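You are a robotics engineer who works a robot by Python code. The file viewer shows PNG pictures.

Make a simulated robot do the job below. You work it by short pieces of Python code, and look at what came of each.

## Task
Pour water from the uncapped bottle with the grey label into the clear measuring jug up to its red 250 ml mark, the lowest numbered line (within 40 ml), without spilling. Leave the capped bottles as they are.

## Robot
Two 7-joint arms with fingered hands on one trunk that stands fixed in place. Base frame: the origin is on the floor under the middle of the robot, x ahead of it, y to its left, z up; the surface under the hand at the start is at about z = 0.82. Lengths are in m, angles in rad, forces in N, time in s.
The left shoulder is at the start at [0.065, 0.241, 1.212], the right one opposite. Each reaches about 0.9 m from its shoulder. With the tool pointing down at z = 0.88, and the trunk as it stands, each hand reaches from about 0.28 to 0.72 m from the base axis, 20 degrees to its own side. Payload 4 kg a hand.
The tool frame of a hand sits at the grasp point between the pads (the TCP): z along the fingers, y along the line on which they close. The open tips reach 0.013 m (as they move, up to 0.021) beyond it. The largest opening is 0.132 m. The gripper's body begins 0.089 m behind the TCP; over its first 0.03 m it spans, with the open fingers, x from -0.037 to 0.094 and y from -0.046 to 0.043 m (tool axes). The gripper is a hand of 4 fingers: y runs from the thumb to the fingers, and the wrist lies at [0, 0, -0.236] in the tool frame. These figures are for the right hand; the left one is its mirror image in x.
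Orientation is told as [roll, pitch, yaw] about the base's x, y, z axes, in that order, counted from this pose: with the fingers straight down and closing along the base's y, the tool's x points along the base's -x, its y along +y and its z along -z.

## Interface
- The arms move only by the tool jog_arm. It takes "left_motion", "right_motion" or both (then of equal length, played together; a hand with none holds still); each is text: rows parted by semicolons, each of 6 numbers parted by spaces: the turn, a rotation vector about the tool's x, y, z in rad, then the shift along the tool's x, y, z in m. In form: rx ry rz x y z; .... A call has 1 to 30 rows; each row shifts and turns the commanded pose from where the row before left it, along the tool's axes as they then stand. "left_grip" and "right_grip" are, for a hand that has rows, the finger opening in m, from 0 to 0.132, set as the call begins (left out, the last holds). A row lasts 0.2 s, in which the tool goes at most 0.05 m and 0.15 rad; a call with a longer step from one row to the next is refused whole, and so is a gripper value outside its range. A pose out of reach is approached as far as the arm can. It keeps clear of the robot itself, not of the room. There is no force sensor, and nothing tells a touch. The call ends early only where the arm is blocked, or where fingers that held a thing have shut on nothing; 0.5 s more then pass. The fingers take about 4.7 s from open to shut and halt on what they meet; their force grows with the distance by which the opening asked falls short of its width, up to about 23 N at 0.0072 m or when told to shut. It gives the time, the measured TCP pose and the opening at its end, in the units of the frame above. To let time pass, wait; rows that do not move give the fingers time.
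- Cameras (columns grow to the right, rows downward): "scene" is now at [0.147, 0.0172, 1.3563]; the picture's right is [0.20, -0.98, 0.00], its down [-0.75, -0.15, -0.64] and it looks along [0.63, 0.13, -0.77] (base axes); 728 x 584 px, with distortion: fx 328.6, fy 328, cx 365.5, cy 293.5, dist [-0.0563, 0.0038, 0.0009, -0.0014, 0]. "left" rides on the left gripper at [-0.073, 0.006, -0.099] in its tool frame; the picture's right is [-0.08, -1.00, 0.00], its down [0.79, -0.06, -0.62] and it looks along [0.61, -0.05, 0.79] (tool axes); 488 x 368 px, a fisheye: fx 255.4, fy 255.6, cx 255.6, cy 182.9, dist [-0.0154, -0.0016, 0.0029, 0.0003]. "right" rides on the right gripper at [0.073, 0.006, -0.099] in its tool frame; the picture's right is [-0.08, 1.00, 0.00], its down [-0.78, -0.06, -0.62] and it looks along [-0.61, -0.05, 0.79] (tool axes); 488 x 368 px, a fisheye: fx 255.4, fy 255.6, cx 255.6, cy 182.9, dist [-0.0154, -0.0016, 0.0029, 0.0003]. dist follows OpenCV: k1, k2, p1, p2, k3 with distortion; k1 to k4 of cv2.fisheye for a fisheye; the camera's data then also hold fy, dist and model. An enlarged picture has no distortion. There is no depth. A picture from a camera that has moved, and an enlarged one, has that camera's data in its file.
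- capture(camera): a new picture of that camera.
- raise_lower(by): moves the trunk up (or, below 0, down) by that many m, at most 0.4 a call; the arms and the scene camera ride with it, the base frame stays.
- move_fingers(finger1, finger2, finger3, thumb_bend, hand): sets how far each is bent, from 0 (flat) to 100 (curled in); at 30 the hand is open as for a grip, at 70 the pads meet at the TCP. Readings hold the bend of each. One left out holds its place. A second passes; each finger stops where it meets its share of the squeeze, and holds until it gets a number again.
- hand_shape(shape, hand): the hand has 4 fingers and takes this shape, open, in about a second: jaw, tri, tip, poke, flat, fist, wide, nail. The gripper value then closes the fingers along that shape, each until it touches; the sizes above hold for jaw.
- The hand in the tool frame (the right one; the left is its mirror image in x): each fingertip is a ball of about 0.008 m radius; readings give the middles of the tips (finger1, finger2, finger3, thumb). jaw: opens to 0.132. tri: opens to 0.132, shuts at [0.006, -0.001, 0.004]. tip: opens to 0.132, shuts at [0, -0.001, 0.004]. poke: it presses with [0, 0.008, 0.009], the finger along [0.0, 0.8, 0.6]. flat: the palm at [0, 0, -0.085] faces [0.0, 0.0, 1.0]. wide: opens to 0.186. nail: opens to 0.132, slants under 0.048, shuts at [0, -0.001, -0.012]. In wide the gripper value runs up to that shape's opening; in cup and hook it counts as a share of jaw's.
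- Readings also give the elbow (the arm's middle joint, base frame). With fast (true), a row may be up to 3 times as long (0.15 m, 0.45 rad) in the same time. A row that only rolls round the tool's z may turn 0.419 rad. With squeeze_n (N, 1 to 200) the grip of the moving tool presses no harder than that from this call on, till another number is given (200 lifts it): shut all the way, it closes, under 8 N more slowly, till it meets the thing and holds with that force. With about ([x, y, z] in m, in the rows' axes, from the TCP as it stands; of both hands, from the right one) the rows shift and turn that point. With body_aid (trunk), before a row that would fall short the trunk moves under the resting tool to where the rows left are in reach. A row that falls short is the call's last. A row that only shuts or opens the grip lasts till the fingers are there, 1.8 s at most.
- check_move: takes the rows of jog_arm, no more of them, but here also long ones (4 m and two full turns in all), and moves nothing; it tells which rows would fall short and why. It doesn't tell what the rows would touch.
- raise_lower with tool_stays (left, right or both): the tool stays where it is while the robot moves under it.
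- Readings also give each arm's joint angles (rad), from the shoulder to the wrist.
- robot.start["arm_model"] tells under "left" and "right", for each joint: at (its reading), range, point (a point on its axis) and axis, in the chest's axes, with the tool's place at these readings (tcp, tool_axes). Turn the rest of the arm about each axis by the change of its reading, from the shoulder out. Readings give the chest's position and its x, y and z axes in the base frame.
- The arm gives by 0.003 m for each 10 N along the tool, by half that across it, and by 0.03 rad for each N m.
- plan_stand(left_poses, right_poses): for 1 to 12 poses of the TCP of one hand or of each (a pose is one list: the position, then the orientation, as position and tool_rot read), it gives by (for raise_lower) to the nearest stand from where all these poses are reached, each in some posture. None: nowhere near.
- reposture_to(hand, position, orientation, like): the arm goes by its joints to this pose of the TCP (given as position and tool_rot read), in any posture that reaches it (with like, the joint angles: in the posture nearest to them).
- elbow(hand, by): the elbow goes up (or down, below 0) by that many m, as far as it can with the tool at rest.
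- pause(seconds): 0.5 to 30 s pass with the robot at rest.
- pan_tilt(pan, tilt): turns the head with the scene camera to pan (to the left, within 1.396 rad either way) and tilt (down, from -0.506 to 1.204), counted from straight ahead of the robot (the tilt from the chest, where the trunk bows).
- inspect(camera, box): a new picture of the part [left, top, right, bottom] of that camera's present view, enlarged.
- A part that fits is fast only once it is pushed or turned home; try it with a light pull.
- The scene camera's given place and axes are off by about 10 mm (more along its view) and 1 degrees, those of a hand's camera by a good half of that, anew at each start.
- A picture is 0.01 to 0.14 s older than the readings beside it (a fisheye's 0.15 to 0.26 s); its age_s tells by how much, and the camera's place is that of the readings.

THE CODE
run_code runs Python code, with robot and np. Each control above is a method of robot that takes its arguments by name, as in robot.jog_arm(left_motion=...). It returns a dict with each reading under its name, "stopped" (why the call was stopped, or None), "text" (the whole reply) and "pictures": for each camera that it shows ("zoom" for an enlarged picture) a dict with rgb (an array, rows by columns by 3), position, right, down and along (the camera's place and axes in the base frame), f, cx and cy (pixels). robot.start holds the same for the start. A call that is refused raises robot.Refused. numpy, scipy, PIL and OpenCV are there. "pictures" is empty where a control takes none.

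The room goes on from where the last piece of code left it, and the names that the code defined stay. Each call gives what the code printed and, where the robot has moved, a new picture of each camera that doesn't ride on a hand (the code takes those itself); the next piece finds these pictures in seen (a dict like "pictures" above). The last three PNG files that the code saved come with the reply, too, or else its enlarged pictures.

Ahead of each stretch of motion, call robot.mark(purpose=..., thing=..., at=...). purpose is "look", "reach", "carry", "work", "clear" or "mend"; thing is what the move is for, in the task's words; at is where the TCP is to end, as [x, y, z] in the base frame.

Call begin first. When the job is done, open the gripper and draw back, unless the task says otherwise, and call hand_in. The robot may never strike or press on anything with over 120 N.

Request:
begin()

```text
The code runs in /workdir/runs/start0.
time_s: 0.0
left_position: [0.4828, 0.2815, 1.2476]
left_tool_rot: [0.0, 0.0, 0.001]
left_opening: 0.132
left_shape: jaw
left_bend: [30.0, 30.0, 30.0, 30.0]
left_fingertips: [[-0.0227, 0.0739, 0.0053], [0.0003, 0.074, 0.0046], [0.0227, 0.074, 0.0048], [-0.0005, -0.076, 0.0037]]
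left_joint angles: [2.663, 0.738, 0.89, 1.621, 2.269, 1.667, -0.915]
left_elbow: [0.219, 0.4577, 1.435]
right_position: [0.5119, -0.0859, 1.2184]
right_tool_rot: [0.002, 0.0, 0.0]
right_opening: 0.1319
right_shape: jaw
right_bend: [30.0, 30.0, 30.0, 30.0]
right_fingertips: [[0.0226, 0.074, 0.0053], [-0.0005, 0.0736, 0.0052], [-0.0223, 0.0741, 0.0051], [0.0001, -0.0754, 0.0036]]
right_joint angles: [2.749, 0.044, 0.531, 1.468, -0.267, -1.306, -1.028]
right_elbow: [0.241, -0.2412, 1.5087]
trunk travel left (down, up): [-0.224, 0.127]
chest position: [0.0442, 0.0004, 1.2131]
chest axes: [[0.9982, -0.0002, -0.0597], [0.0002, 1.0, 0.0], [0.0597, 0.0, 0.9982]]
head pan, tilt: [0.201, 0.871]
at 0 s; pictures: scene
```

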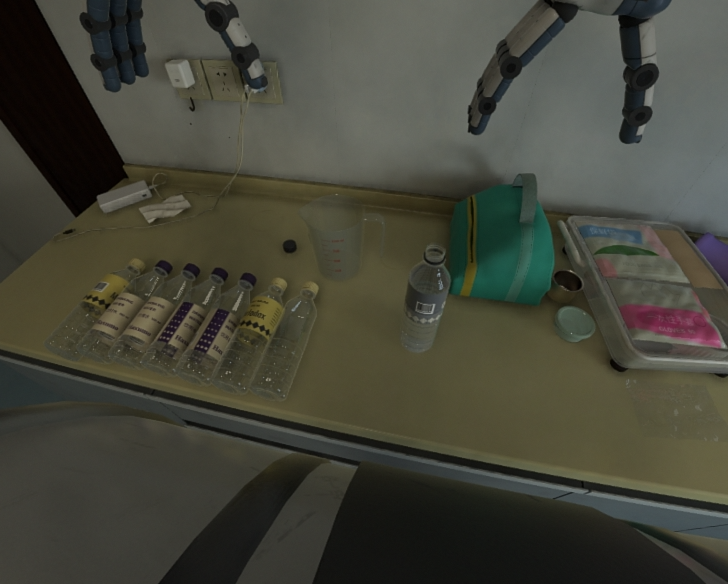

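```python
import json
from PIL import Image
s=robot.start
print(s.keys())
print(json.dumps(s['arm_model'],default=str))
p=s['pictures']['scene']
print({k:v for k,v in p.items() if k!='rgb'})
z1=robot.inspect(camera='scene',box=[280,175,400,295])
z2=robot.inspect(camera='scene',box=[365,235,490,360])
for i,z in enumerate([z1,z2]):
    print({k:v for k,v in z['pictures']['zoom'].items() if k!='rgb'},z['pictures']['zoom']['rgb'].shape)
    Image.fromarray(z['pictures']['zoom']['rgb']).save(f'z{i}.png')
```

```text
dict_keys(['stopped', 'text', 'time_s', 'left_position', 'left_tool_rot', 'left_opening', 'left_shape', 'left_bend', 'left_fingertips', 'left_joint angles', 'left_elbow', 'right_position', 'right_tool_rot', 'right_opening', 'right_shape', 'right_bend', 'right_fingertips', 'right_joint angles', 'right_elbow', 'trunk travel left (down, up)', 'chest position', 'chest axes', 'head pan, tilt', 'pictures', 'arm_model'])
{"left": {"at": [2.66355, 0.7388, 0.89012, 1.62071, 2.26928, 1.66609, -0.9149], "range": [[-1.15192, 2.96706], [-0.40143, 2.56563], [-2.56563, 2.56563], [0.03491, 2.51327], [-2.86234, 2.86234], [-2.00713, 2.00713], [-3.00197, 3.00197]], "point": [[0.02, 0.1702, 0.0], [0.02, 0.2412, 0.0], [0.055, 0.3105, 0.0676], [0.1611, 0.4548, 0.2306], [0.2519, 0.4128, 0.2652], [0.4202, 0.282, 0.2959], [0.4235, 0.282, 0.241]], "axis": [[0.0, -1.0, 0.0], [-0.8879, 0.0, 0.4601], [-0.3402, -0.6734, -0.6564], [0.4951, 0.4652, -0.7338], [-0.7815, 0.6074, -0.1422], [0.6091, 0.7923, 0.0369], [-0.06, -0.0003, 0.9982]], "slides": [false, false, false, false, false, false, false], "tcp": [0.4344, 0.282, 0.0599], "tool_axes": [[-0.9982, 0.0003, -0.06], [0.0003, 1.0, 0.0003], [0.06, 0.0003, -0.9982]]}, "right": {"at": [2.74942, 0.04398, 0.53093, 1.46765, -0.26773, -1.30568, -1.02748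], "range": [[-1.15192, 2.96706], [-0.40143, 2.56563], [-2.56563, 2.56563], [0.03491, 2.51327], [-2.86234, 2.86234], [-2.00713, 2.00713], [-3.00197, 3.00197]], "point": [[0.02, -0.1702, 0.0], [0.02, -0.2412, 0.0], [0.0593, -0.2457, 0.095], [0.1756, -0.2409, 0.3074], [0.2698, -0.1933, 0.3148], [0.4508, -0.0859, 0.2691], [0.4541, -0.0859, 0.2142]], "axis": [[0.0, -1.0, 0.0], [0.9241, 0.0, -0.3822], [0.3819, -0.044, 0.9232], [-0.4534, 0.8615, 0.2286], [0.8404, 0.4987, -0.2123], [0.5158, -0.8562, 0.0308], [0.0597, 0.0001, -0.9982]], "slides": [false, false, false, false, false, false, false], "tcp": [0.4649, -0.0858, 0.0332], "tool_axes": [[-0.9982, 0.0002, -0.0597], [0.0002, 1.0, 0.0001], [0.0597, 0.0001, -0.9982]]}}
{'position': array([0.147 , 0.0172, 1.3563]), 'right': array([ 0.1986, -0.9801,  0.    ]), 'down': array([-0.75  , -0.152 , -0.6437]), 'along': array([ 0.6309,  0.1279, -0.7653]), 'f': 328.6, 'cx': 365.5, 'cy': 293.5, 'fy': 328.0, 'dist': array([-0.0563,  0.0038,  0.0009, -0.0014,  0.    ]), 'model': 'radial', 'age_s': 0.135}
{'position': array([0.147 , 0.0172, 1.3563]), 'right': array([ 0.1986, -0.9801,  0.    ]), 'down': array([-0.75  , -0.152 , -0.6437]), 'along': array([ 0.6309,  0.1279, -0.7653]), 'f': 1570.5, 'cx': 486.9, 'cy': 573.8, 'age_s': 0.135} (581, 728, 3)
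{'position': array([0.147 , 0.0172, 1.3563]), 'right': array([ 0.1986, -0.9801,  0.    ]), 'down': array([-0.75  , -0.152 , -0.6437]), 'along': array([ 0.6309,  0.1279, -0.7653]), 'f': 1507.7, 'cx': 75.9, 'cy': 272.2, 'age_s': 0.135} (581, 728, 3)
at 0 s; pictures: z0.png, z1.png
```

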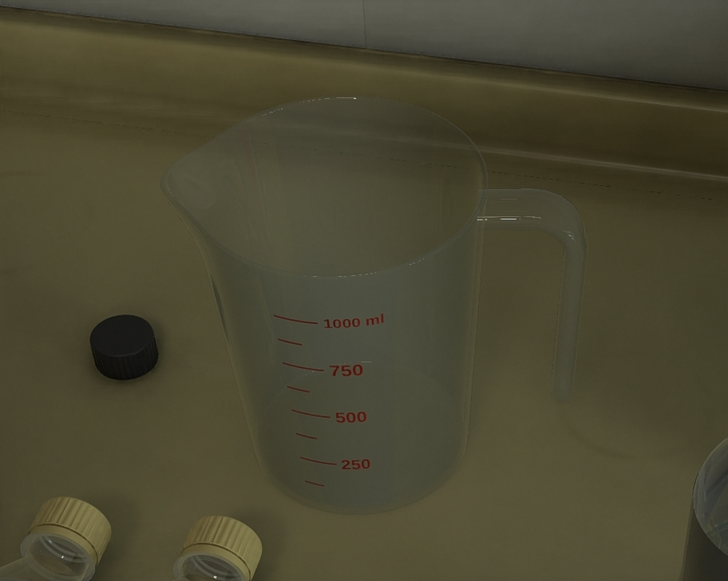

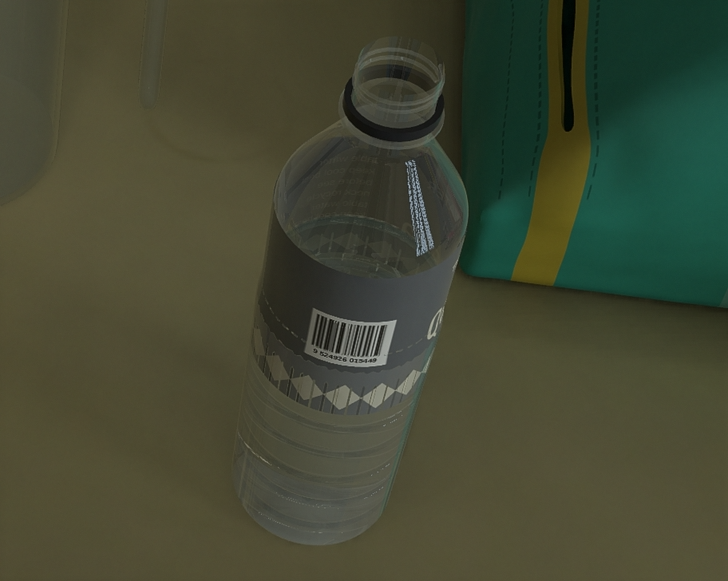

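```python
cl=robot.capture(camera='left'); cr=robot.capture(camera='right')
for n,c in (('left',cl),('right',cr)):
    p=c['pictures'][n]
    print({k:v for k,v in p.items() if k!='rgb'})
    Image.fromarray(p['rgb']).resize((976,736),Image.LANCZOS).save(n+'.png')
```

```text
{'position': array([0.5539, 0.2876, 1.3464]), 'right': array([ 0.0758, -0.9971, -0.001 ]), 'down': array([-0.7855, -0.0603,  0.616 ]), 'along': array([-0.6143, -0.046 , -0.7878]), 'f': 255.4, 'cx': 255.6, 'cy': 182.9, 'fy': 255.6, 'dist': array([-0.0154, -0.0016,  0.0029,  0.0003]), 'model': 'fisheye', 'age_s': 0.198}
{'position': array([ 0.4382, -0.0802,  1.3175]), 'right': array([ 7.910e-02,  9.969e-01, -3.000e-04]), 'down': array([ 0.7846, -0.0621,  0.6168]), 'along': array([ 0.6149, -0.0491, -0.7871]), 'f': 255.4, 'cx': 255.6, 'cy': 182.9, 'fy': 255.6, 'dist': array([-0.0154, -0.0016,  0.0029,  0.0003]), 'model': 'fisheye', 'age_s': 0.185}
at 0 s; pictures: left.png, right.png
```

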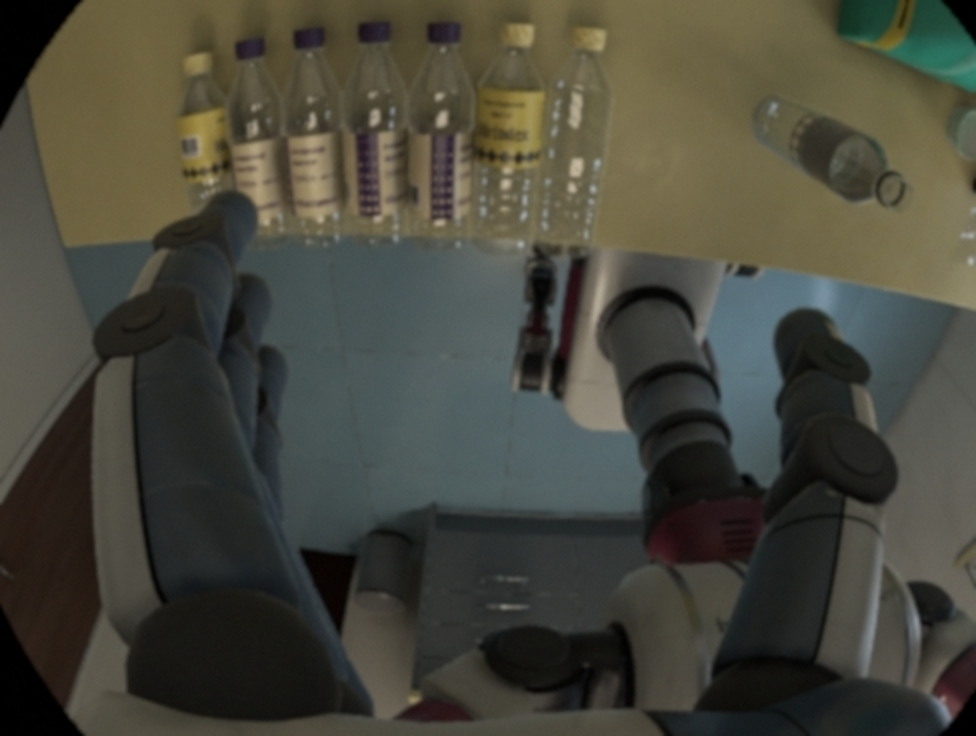

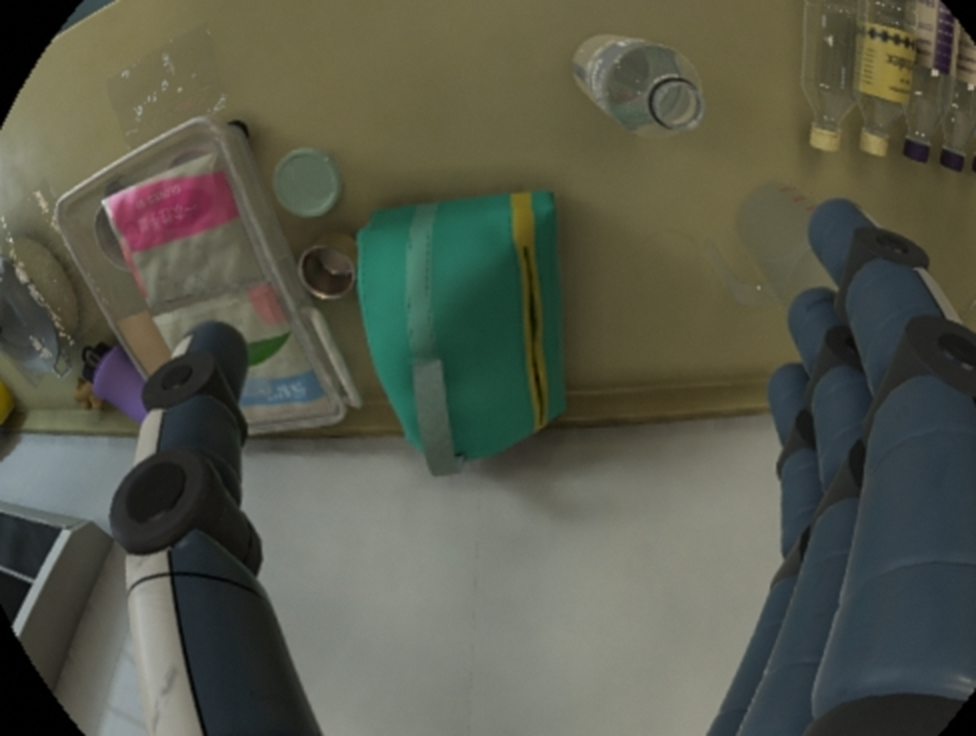

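```python
import cv2
from scipy.spatial.transform import Rotation as Rot
from scipy.optimize import least_squares
def ray(p,u,v):
    if 'model' in p:
        K=np.array([[p['f'],0,p['cx']],[0,p['fy'],p['cy']],[0,0,1.]])
        pts=np.array([[[u,v]]],float)
        if p['model']=='fisheye': x,y=cv2.fisheye.undistortPoints(pts,K,np.array(p['dist']))[0,0]
        else: x,y=cv2.undistortPoints(pts,K,np.array(p['dist']))[0,0]
    else:
        x=(u-p['cx'])/p['f'];y=(v-p['cy'])/p['f']
    d=x*np.array(p['right'])+y*np.array(p['down'])+np.array(p['along'])
    return np.array(p['position']),d/np.linalg.norm(d)
def proj(p,P):
    P=np.atleast_2d(P)-np.array(p['position'])
    c=np.stack([P@np.array(p['right']),P@np.array(p['down']),P@np.array(p['along'])],1)
    if 'model' in p:
        K=np.array([[p['f'],0,p['cx']],[0,p['fy'],p['cy']],[0,0,1.]])
        if p['model']=='fisheye': return cv2.fisheye.projectPoints(c[None],np.zeros(3),np.zeros(3),K,np.array(p['dist']))[0][0]
        return cv2.projectPoints(c,np.zeros(3),np.zeros(3),K,np.array(p['dist']))[0][:,0]
    return np.stack([p['cx']+p['f']*c[:,0]/c[:,2],p['cy']+p['f']*c[:,1]/c[:,2]],1)
def onz(p,u,v,z):
    o,d=ray(p,u,v); return o+d*(z-o[2])/d[2]
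def tri(rs):
    A=np.zeros((3,3));b=np.zeros(3)
    for o,d in rs:
        M=np.eye(3)-np.outer(d,d);A+=M;b+=M@o
    X=np.linalg.solve(A,b)
    return X,[np.linalg.norm(np.cross(X-o,d)) for o,d in rs]
def zoom(cam,box,name=None,gain=1.0):
    z=robot.inspect(camera=cam,box=box)['pictures']['zoom']
    if name: Image.fromarray(np.clip(z['rgb']*gain,0,255).astype(np.uint8)).save(name)
    return z
ZJ=z1['pictures']['zoom'];ZB=z2['pictures']['zoom']
ZL=zoom('left',[365,35,465,115],'a.png',1.3)
ZR=zoom('right',[275,5,365,80],'b.png',1.3)
ZR2=zoom('right',[335,75,455,175],'c.png',1.3)
```

```text
at 0 s; pictures: a.png, b.png, c.png
```

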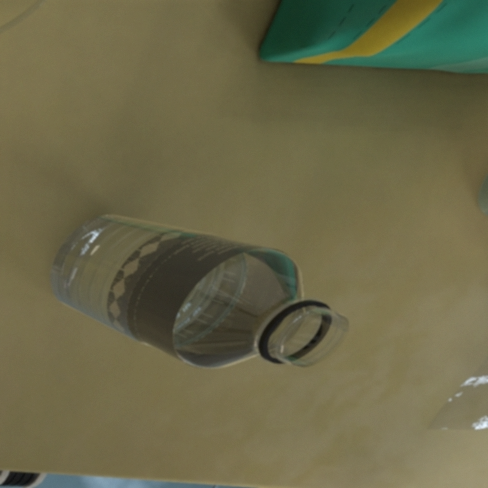

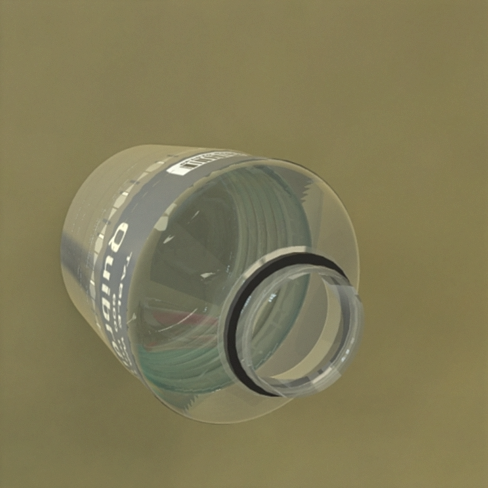

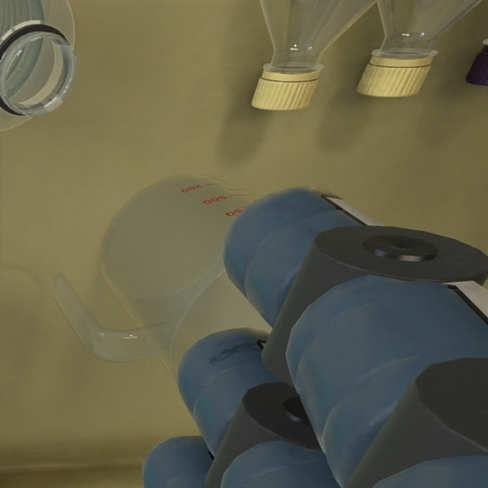

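```python
np.set_printoptions(precision=4,suppress=True,linewidth=160)
print('ring',tri([ray(ZB,394,103),ray(ZL,295,332),ray(ZR,289,324)]))
print('ring LR',tri([ray(ZL,295,332),ray(ZR,289,324)]))
print('ring SR',tri([ray(ZB,394,103),ray(ZR,289,324)]))
print('mouth',tri([ray(ZB,400,71),ray(ZL,316,338),ray(ZR,304,333)]))
print('250',tri([ray(ZJ,356,464),ray(ZR2,191,188)]))
print('500',tri([ray(ZJ,351,417),ray(ZR2,214,199)]))
print('handle tip',tri([ray(ZJ,561,402),ray(ZR2,55,275)]))
S0=robot.start['pictures']['scene'];L0=cl['pictures']['left'];R0=cr['pictures']['right']
print('cap7',tri([ray(S0,310,289),ray(L0,590/2,38/2),ray(R0,824/2,138/2)]))
print('cap6',tri([ray(S0,279,285),ray(L0,518/2,35/2),ray(R0,874/2,143/2)]))
print('cap5',tri([ray(S0,248,279),ray(L0,444/2,32/2),ray(R0,917/2,150/2)]))
print('bagcorner',tri([ray(ZB,533,284),ray(ZL,312,63),ray(R0,521/2,194/2)]))
for z in (0.80,0.81,0.82,0.83):
    print(z,onz(ZB,310,545,z),onz(ZJ,360,514,z),onz(ZJ,124,360,z))
```

```text
ring (array([ 0.4919, -0.0024,  1.0389]), [np.float64(0.008689455111060559), np.float64(0.010621104729521668), np.float64(0.0136134778046559)])
ring LR (array([0.492 , 0.0035, 1.0389]), [np.float64(0.011121518069717175), np.float64(0.011121518069717121)])
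ring SR (array([ 0.476 , -0.005 ,  1.0585]), [np.float64(0.005149993633552808), np.float64(0.005149993633552788)])
mouth (array([ 0.4921, -0.0024,  1.0516]), [np.float64(0.008409832269236419), np.float64(0.010682560472309926), np.float64(0.013564046876748816)])
250 (array([0.5783, 0.1621, 0.8939]), [np.float64(0.0037852926354496434), np.float64(0.0037852926354496504)])
500 (array([0.5766, 0.1617, 0.9224]), [np.float64(0.003701476337590204), np.float64(0.003701476337590148)])
handle tip (array([0.634 , 0.0859, 0.8904]), [np.float64(0.0032397883683012094), np.float64(0.0032397883683012232)])
cap7 (array([0.5429, 0.2168, 0.8631]), [np.float64(0.006549186528648876), np.float64(0.010025971007350877), np.float64(0.012805909785280258)])
cap6 (array([0.539 , 0.2807, 0.8665]), [np.float64(0.0072163127836480335), np.float64(0.009541883430454475), np.float64(0.012509930895166055)])
cap5 (array([0.5384, 0.3458, 0.87  ]), [np.float64(0.006233507749105514), np.float64(0.00986748855281318), np.float64(0.012749462280513582)])
bagcorner (array([ 0.6165, -0.0922,  0.8277]), [np.float64(0.007409387750835189), np.float64(0.010839233998717612), np.float64(0.013600571980177731)])
0.8 [ 0.4789 -0.0155  0.8   ] [0.6302 0.1771 0.8   ] [0.711  0.3251 0.8   ]
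0.81 [ 0.4729 -0.0149  0.81  ] [0.6215 0.1742 0.81  ] [0.7009 0.3196 0.81  ]
0.82 [ 0.4669 -0.0143  0.82  ] [0.6128 0.1713 0.82  ] [0.6908 0.314  0.82  ]
0.83 [ 0.461  -0.0137  0.83  ] [0.6041 0.1684 0.83  ] [0.6806 0.3085 0.83  ]
at 0 s; pictures: none, as the robot has not moved
```

```python
R_DOWN=np.diag([-1.,1,-1])
def Rof(rpy): return Rot.from_euler('xyz',rpy).as_matrix()@R_DOWN
def rpyof(R): return Rot.from_matrix(R@R_DOWN.T).as_euler('xyz')
def tips(r,h):
    return np.array(r[h+'_position'])+np.array(r[h+'_fingertips'])@Rof(r[h+'_tool_rot']).T
def overlay_tips(z,T,name,gain=1.6):
    im=np.clip(z['rgb']*gain,0,255).astype(np.uint8).copy()
    for P in T:
        dirs=np.random.RandomState(0).randn(1,3)
        d=P-z['position'];d/=np.linalg.norm(d);a=np.cross(d,[0.3,0.5,0.8]);a/=np.linalg.norm(a);b=np.cross(d,a)
        t=np.linspace(0,2*np.pi,40)
        uv=proj(z,P+0.008*(np.outer(np.cos(t),a)+np.outer(np.sin(t),b)))
        cv2.polylines(im,[np.round(uv*16).astype(np.int32)],True,(255,255,0),1,cv2.LINE_AA,4)
        print(name,proj(z,P)[0])
    Image.fromarray(im).save(name)
    return im
ZS_L=zoom('scene',[80,30,290,110]);ZS_R=zoom('scene',[450,80,670,160])
_=overlay_tips(ZS_L,tips(s,'left'),'a.png');_=overlay_tips(ZS_R,tips(s,'right'),'b.png')
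ZR_f=zoom('right',[365,90,465,220]);ZR_t=zoom('right',[60,140,150,230])
ZL_f=zoom('left',[70,85,170,215]);ZL_t=zoom('left',[365,135,455,225])
ims=[overlay_tips(ZR_f,tips(s,'right')[:3],'t.png'),overlay_tips(ZR_t,tips(s,'right')[3:],'t.png'),overlay_tips(ZL_f,tips(s,'left')[:3],'t.png'),overlay_tips(ZL_t,tips(s,'left')[3:],'t.png')]
import os;os.remove('t.png')
Image.fromarray(np.vstack([np.hstack(ims[:2]),np.hstack(ims[2:])])).save('c.png')
```

```text
a.png [219.3452 323.4749]
a.png [172.4297 342.6395]
a.png [124.599  366.1783]
a.png [593.4513 369.7852]
b.png [ 37.4511 352.2212]
b.png [ 39.3205 322.9393]
b.png [ 38.4657 297.3042]
b.png [507.2432 358.2247]
t.png [134.3451 178.011 ]
t.png [ 91.2105 298.2713]
t.png [ 63.1147 388.8528]
t.png [367.7266 229.5426]
t.png [246.8473 170.0516]
t.png [289.2037 303.353 ]
t.png [324.8979 404.4325]
t.png [121.5037 238.3329]
at 0 s; pictures: a.png, b.png, c.png
```

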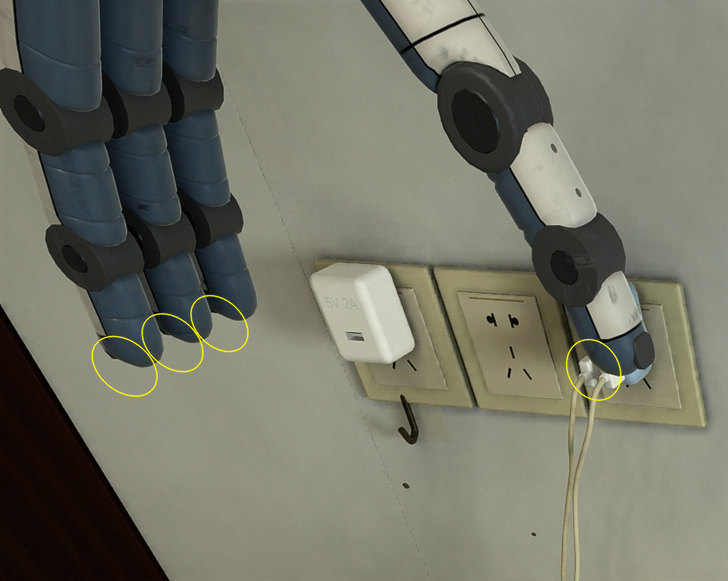

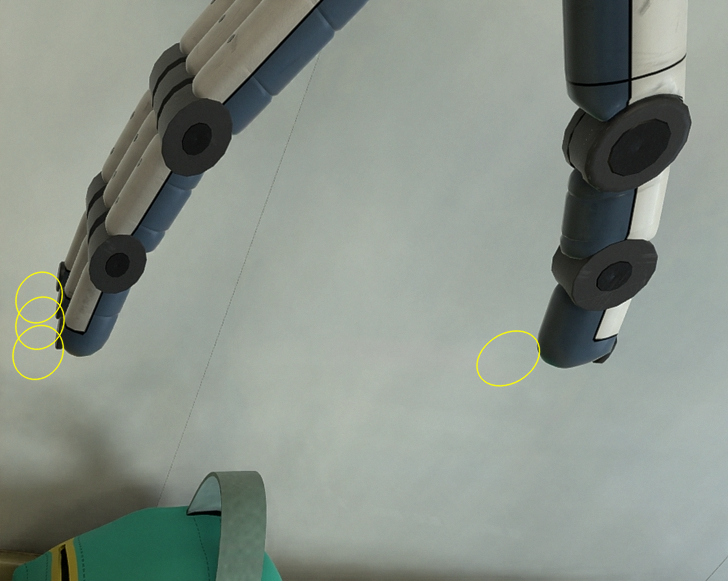

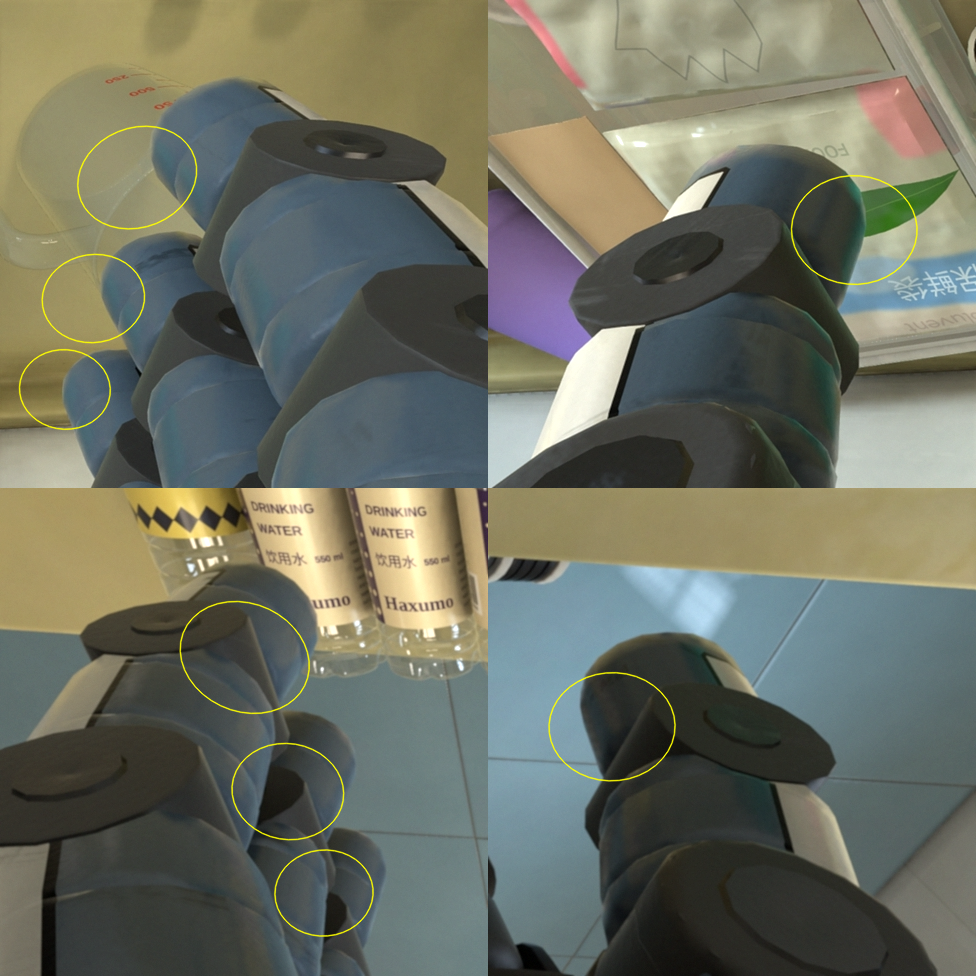

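```python
A_S=zoom('scene',[205,262,330,362],'a.png',1.6)
A_L=zoom('left',[205,5,315,115],'b.png',1.3)
A_R=zoom('right',[395,0,487,92],'c.png',1.3)
for n in 'bc':
    Image.open(n+'.png').resize((976,976),Image.LANCZOS).save(n+'.png')
```

```text
at 0 s; pictures: a.png, b.png, c.png
```

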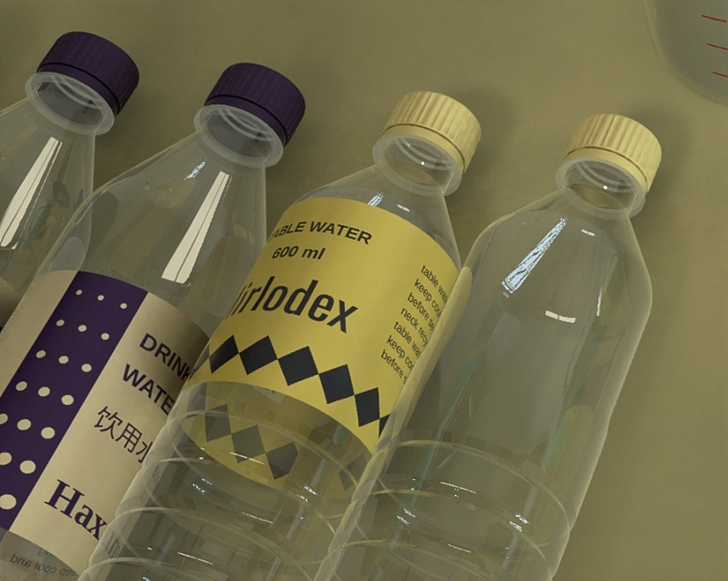

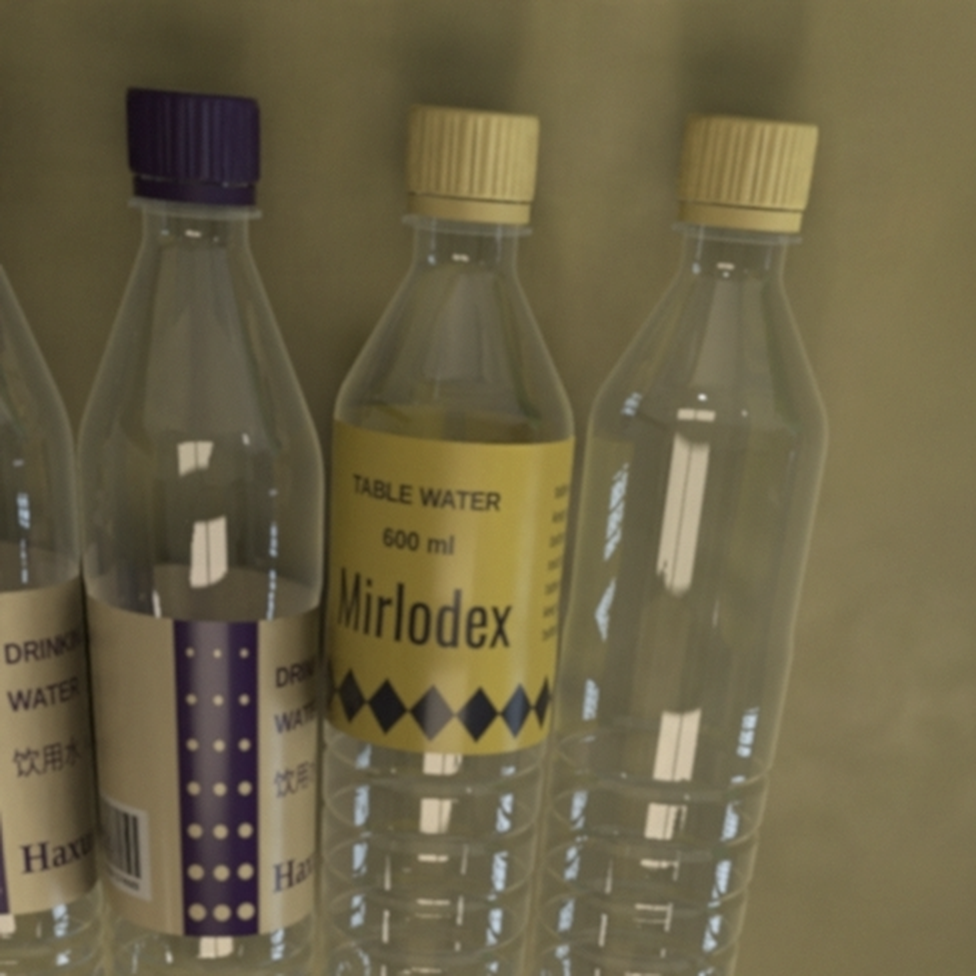

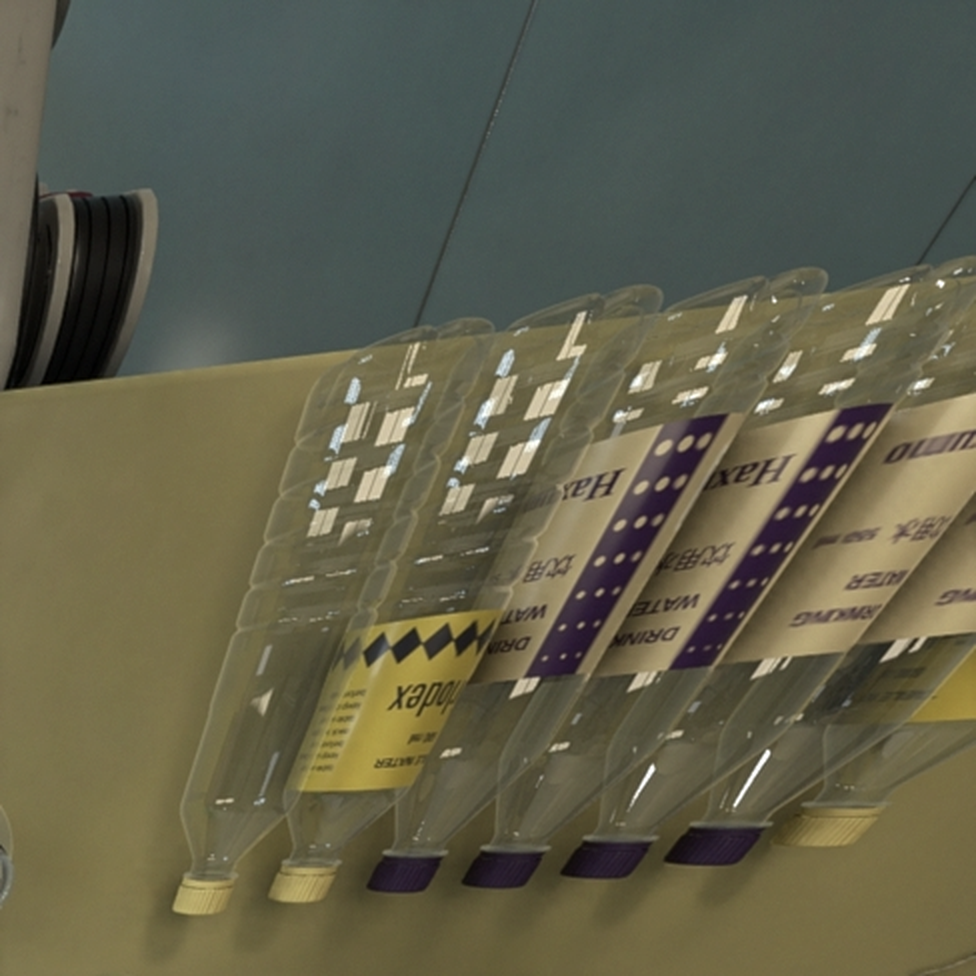

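```python
B_S=zoom('scene',[435,190,635,380],'a.png',1.6)
B_L=zoom('left',[400,0,487,87],'b.png',1.3)
B_R=zoom('right',[105,50,295,240],'c.png',1.3)
for n in 'bc':
    Image.open(n+'.png').resize((976,976),Image.LANCZOS).save(n+'.png')
```

```text
at 0 s; pictures: a.png, b.png, c.png
```

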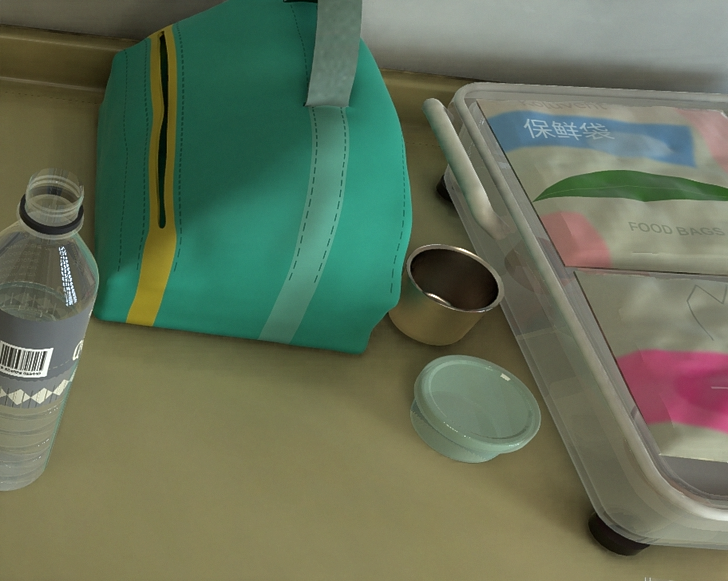

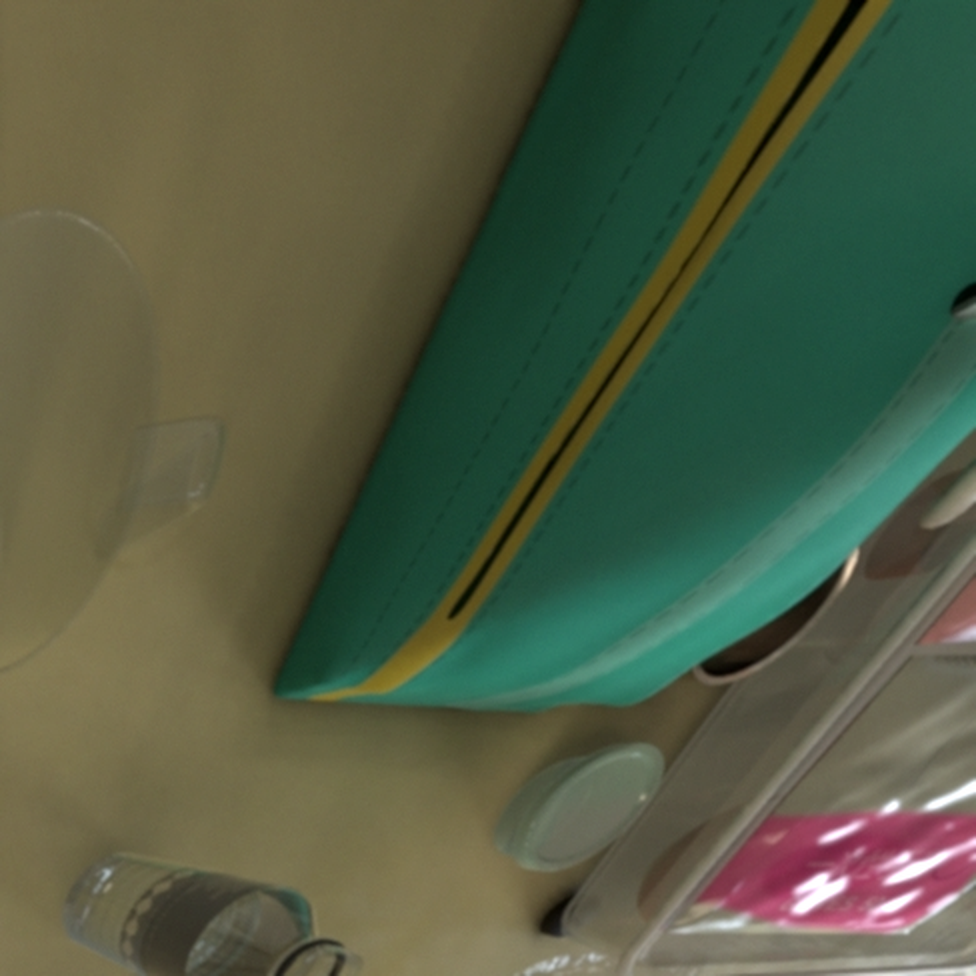

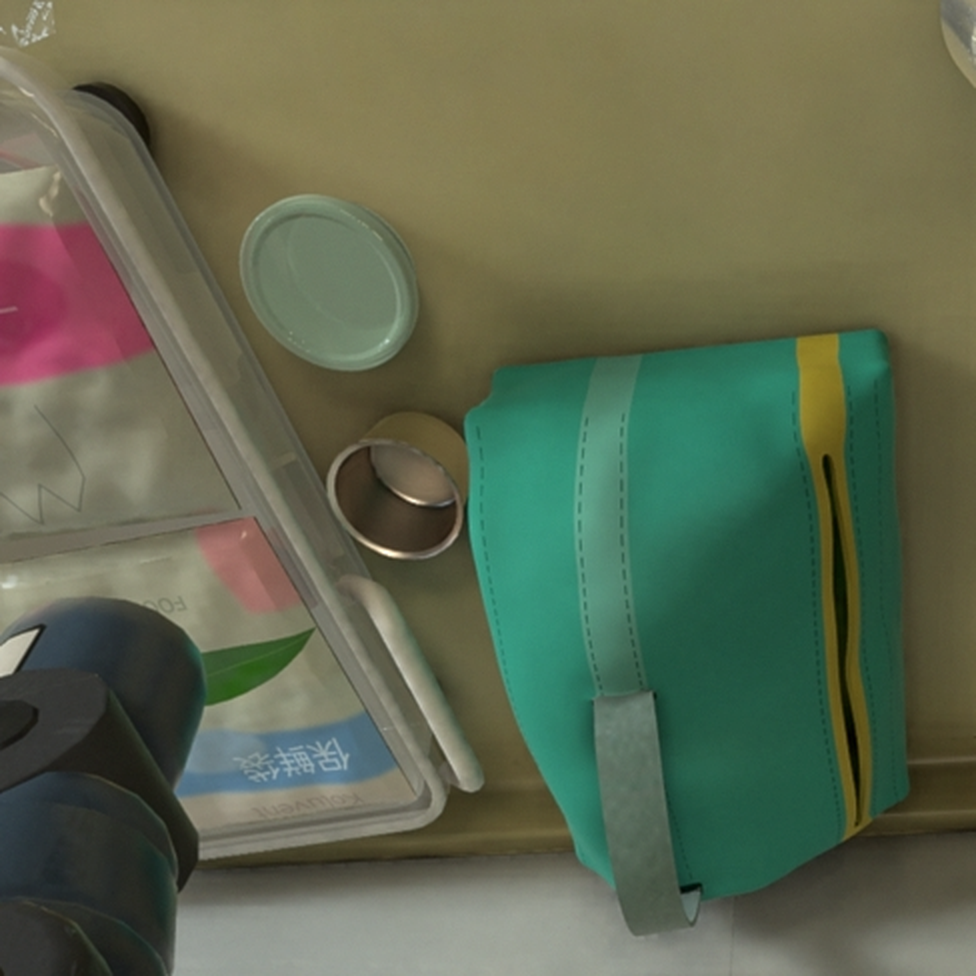

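```python
def corr(p,c):
    q=dict(p);M=np.stack([p['right'],p['down'],p['along']],1)
    U,_,Vt=np.linalg.svd(M);M=U@Vt
    q['position']=np.array(p['position'])+M@c[:3]
    M2=M@Rot.from_rotvec(c[3:]).as_matrix()
    q['right'],q['down'],q['along']=M2.T
    return q
h=lambda u,v:((u+.5)/2-.5,(v+.5)/2-.5)
OBS={
'x':[(0,A_S,(343,317)),(1,A_L,h(502,627)),(2,A_R,h(400,698))],
'R':[(0,A_S,(365,238)),(1,A_L,h(493,502)),(2,A_R,h(378,763))],
'd1':[(0,A_S,(122,304)),(1,A_L,h(244,653)),(2,A_R,h(545,658))],
'd2':[(0,A_S,(79,293)),(1,A_L,h(190,652)),(2,A_R,h(579,654))],
'd3':[(0,A_S,(7,502)),(1,A_L,h(246,911)),(2,A_R,h(662,446))],
'zip0':[(0,B_S,(162,228)),(1,B_L,h(452,617)),(2,B_R,h(826,455))],
'zip1':[(0,B_S,(163,32)),(2,B_R,h(858,826))],
'lid':[(0,B_S,(477,400)),(1,B_L,h(590,806)),(2,B_R,h(329,283))],
'leaf':[(0,B_S,(533,201)),(2,B_R,h(315,628))],
'strap':[(0,B_S,(306,105)),(1,B_L,h(953,312)),(2,B_R,h(654,691))],
'cup':[(0,B_S,(453,278)),(2,B_R,h(396,499))],
'stripe':[(0,B_S,(274,341)),(2,B_R,h(619,356))],
'ystripe':[(0,B_S,(140,324)),(2,B_R,h(817,335))],
'ring':[(0,ZB,(394,103)),(1,ZL,(295,332)),(2,ZR,(289,324))],
't250':[(0,ZJ,(356,464)),(2,ZR2,(191,188))],
't500':[(0,ZJ,(351,417)),(2,ZR2,(214,199))],
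}
TL=tips(s,'left');TR=tips(s,'right')
KN=[(0,ZS_L,(228,294),TL[0]),(0,ZS_L,(183,314),TL[1]),(0,ZS_L,(132,337),TL[2]),(0,ZS_L,(612,345),TL[3]),(0,ZS_R,(84,330),TR[0]),(0,ZS_R,(571,339),TR[3]),
(2,ZR_f,(212,133),TR[0]),(2,ZR_f,(153,277),TR[1]),(2,ZR_f,(110,389),TR[2]),(2,ZR_t,(307,205),TR[3]),
(1,ZL_f,(252,130),TL[0]),(1,ZL_f,(298,272),TL[1]),(1,ZL_f,(336,385),TL[2]),(1,ZL_t,(160,202),TL[3])]
def raydist(p,uv,X):
    o,d=ray(p,*uv);return np.cross(X-o,d)
def bundle():
    names=list(OBS)
    X0=np.array([tri([ray(p,*uv) for c,p,uv in OBS[n]])[0] for n in names])
    def res(x):
        C=x[:18].reshape(3,6);X=x[18:].reshape(-1,3);r=[]
        for n,P in zip(names,X):
            for c,p,uv in OBS[n]: r+=list(raydist(corr(p,C[c]),uv,P)/0.0005)
        for c,p,uv,P in KN: r+=list(raydist(corr(p,C[c]),uv,P)/0.0015)
        r+=list(C[0]/np.array([.008,.008,.012,.012,.012,.012]))
        for k in (1,2): r+=list(C[k]/np.array([.005,.005,.007,.008,.008,.008]))
        return np.array(r)
    o=least_squares(res,np.r_[np.zeros(18),X0.ravel()],loss='soft_l1',x_scale=0.01)
    C=o.x[:18].reshape(3,6);X=dict(zip(names,o.x[18:].reshape(-1,3)))
    print(C,o.cost)
    cov=np.linalg.inv(o.jac.T@o.jac);sd=np.sqrt(np.diag(cov))[18:].reshape(-1,3)
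    for n,e in zip(names,sd): print(n,X[n],e,[round(1000*np.linalg.norm(raydist(corr(p,C[c]),uv,X[n])),1) for c,p,uv in OBS[n]])
    print([round(1000*np.linalg.norm(raydist(corr(p,C[c]),uv,P)),1) for c,p,uv,P in KN])
    return C,X
CAL,LM=bundle()
```

```text
[[-0.0069 -0.      0.0112 -0.0014 -0.0057 -0.0077]
 [-0.0025  0.0036  0.0031 -0.0104 -0.007   0.0091]
 [-0.001   0.0009  0.016  -0.0082  0.0049 -0.0071]] 15.41414333533729
x [0.4452 0.2704 0.883 ] [0.0027 0.0014 0.0021] [np.float64(0.4), np.float64(0.2), np.float64(0.6)]
R [0.4739 0.275  0.8843] [0.0027 0.0014 0.002 ] [np.float64(0.1), np.float64(0.1), np.float64(0.2)]
d1 [0.4345 0.3374 0.884 ] [0.0028 0.0015 0.0022] [np.float64(0.2), np.float64(0.2), np.float64(0.1)]
d2 [0.4344 0.3511 0.8865] [0.0028 0.0016 0.0022] [np.float64(0.2), np.float64(0.2), np.float64(0.3)]
d3 [0.3646 0.3375 0.8824] [0.0028 0.0016 0.0023] [np.float64(0.4), np.float64(0.3), np.float64(0.3)]
zip0 [ 0.6391 -0.0834  0.9005] [0.0028 0.0015 0.0027] [np.float64(0.5), np.float64(0.3), np.float64(0.4)]
zip1 [ 0.8386 -0.0781  0.9203] [0.0046 0.0019 0.0042] [np.float64(0.4), np.float64(0.4)]
lid [ 0.5693 -0.2852  0.859 ] [0.0032 0.0025 0.0036] [np.float64(0.2), np.float64(0.5), np.float64(1.2)]
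leaf [ 0.7017 -0.3197  0.9133] [0.0035 0.0029 0.0037] [np.float64(0.0), np.float64(0.0)]
strap [ 0.7164 -0.1621  0.9549] [0.0028 0.0018 0.0028] [np.float64(0.3), np.float64(0.3), np.float64(0.2)]
cup [ 0.6601 -0.281   0.8735] [0.0034 0.0025 0.0035] [np.float64(0.2), np.float64(0.2)]
stripe [ 0.6166 -0.1758  0.8316] [0.0033 0.0019 0.0032] [np.float64(0.1), np.float64(0.1)]
ystripe [ 0.6135 -0.0849  0.831 ] [0.0033 0.0016 0.003 ] [np.float64(0.2), np.float64(0.2)]
ring [0.4911 0.0008 1.0376] [0.0017 0.0009 0.0014] [np.float64(0.2), np.float64(0.2), np.float64(0.4)]
t250 [0.5992 0.1772 0.8623] [0.003  0.0014 0.0026] [np.float64(0.2), np.float64(0.2)]
t500 [0.5971 0.1768 0.8922] [0.0028 0.0014 0.0024] [np.float64(0.3), np.float64(0.3)]
[np.float64(0.5), np.float64(0.5), np.float64(0.1), np.float64(1.0), np.float64(1.7), np.float64(1.1), np.float64(1.1), np.float64(0.8), np.float64(0.8), np.float64(1.2), np.float64(0.8), np.float64(0.6), np.float64(0.7), np.float64(0.5)]
at 0 s; pictures: none, as the robot has not moved
```

```python
cS=lambda p:corr(p,CAL[0]);cL=lambda p:corr(p,CAL[1]);cR=lambda p:corr(p,CAL[2])
def stretch(rgb,lo=1,hi=99.5):
    a,b=np.percentile(rgb,[lo,hi]);return np.clip((rgb.astype(float)-a)/(b-a)*255,0,255).astype(np.uint8)
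JBOX=[290,188,390,288]
J0=zoom('scene',JBOX)
Image.fromarray(stretch(J0['rgb'])).resize((1456,1162),Image.LANCZOS).save('a.png')
Image.fromarray(stretch(ZB['rgb'],1,99)).resize((1456,1162),Image.LANCZOS).save('b.png')
print({k:v for k,v in J0.items() if k!='rgb'})
```

```text
{'position': array([0.147 , 0.0172, 1.3563]), 'right': array([ 0.1986, -0.9801,  0.    ]), 'down': array([-0.75  , -0.152 , -0.6437]), 'along': array([ 0.6309,  0.1279, -0.7653]), 'f': 1887.8, 'cx': 511.5, 'cy': 612.8, 'age_s': 0.135}
at 0 s; pictures: a.png, b.png
```

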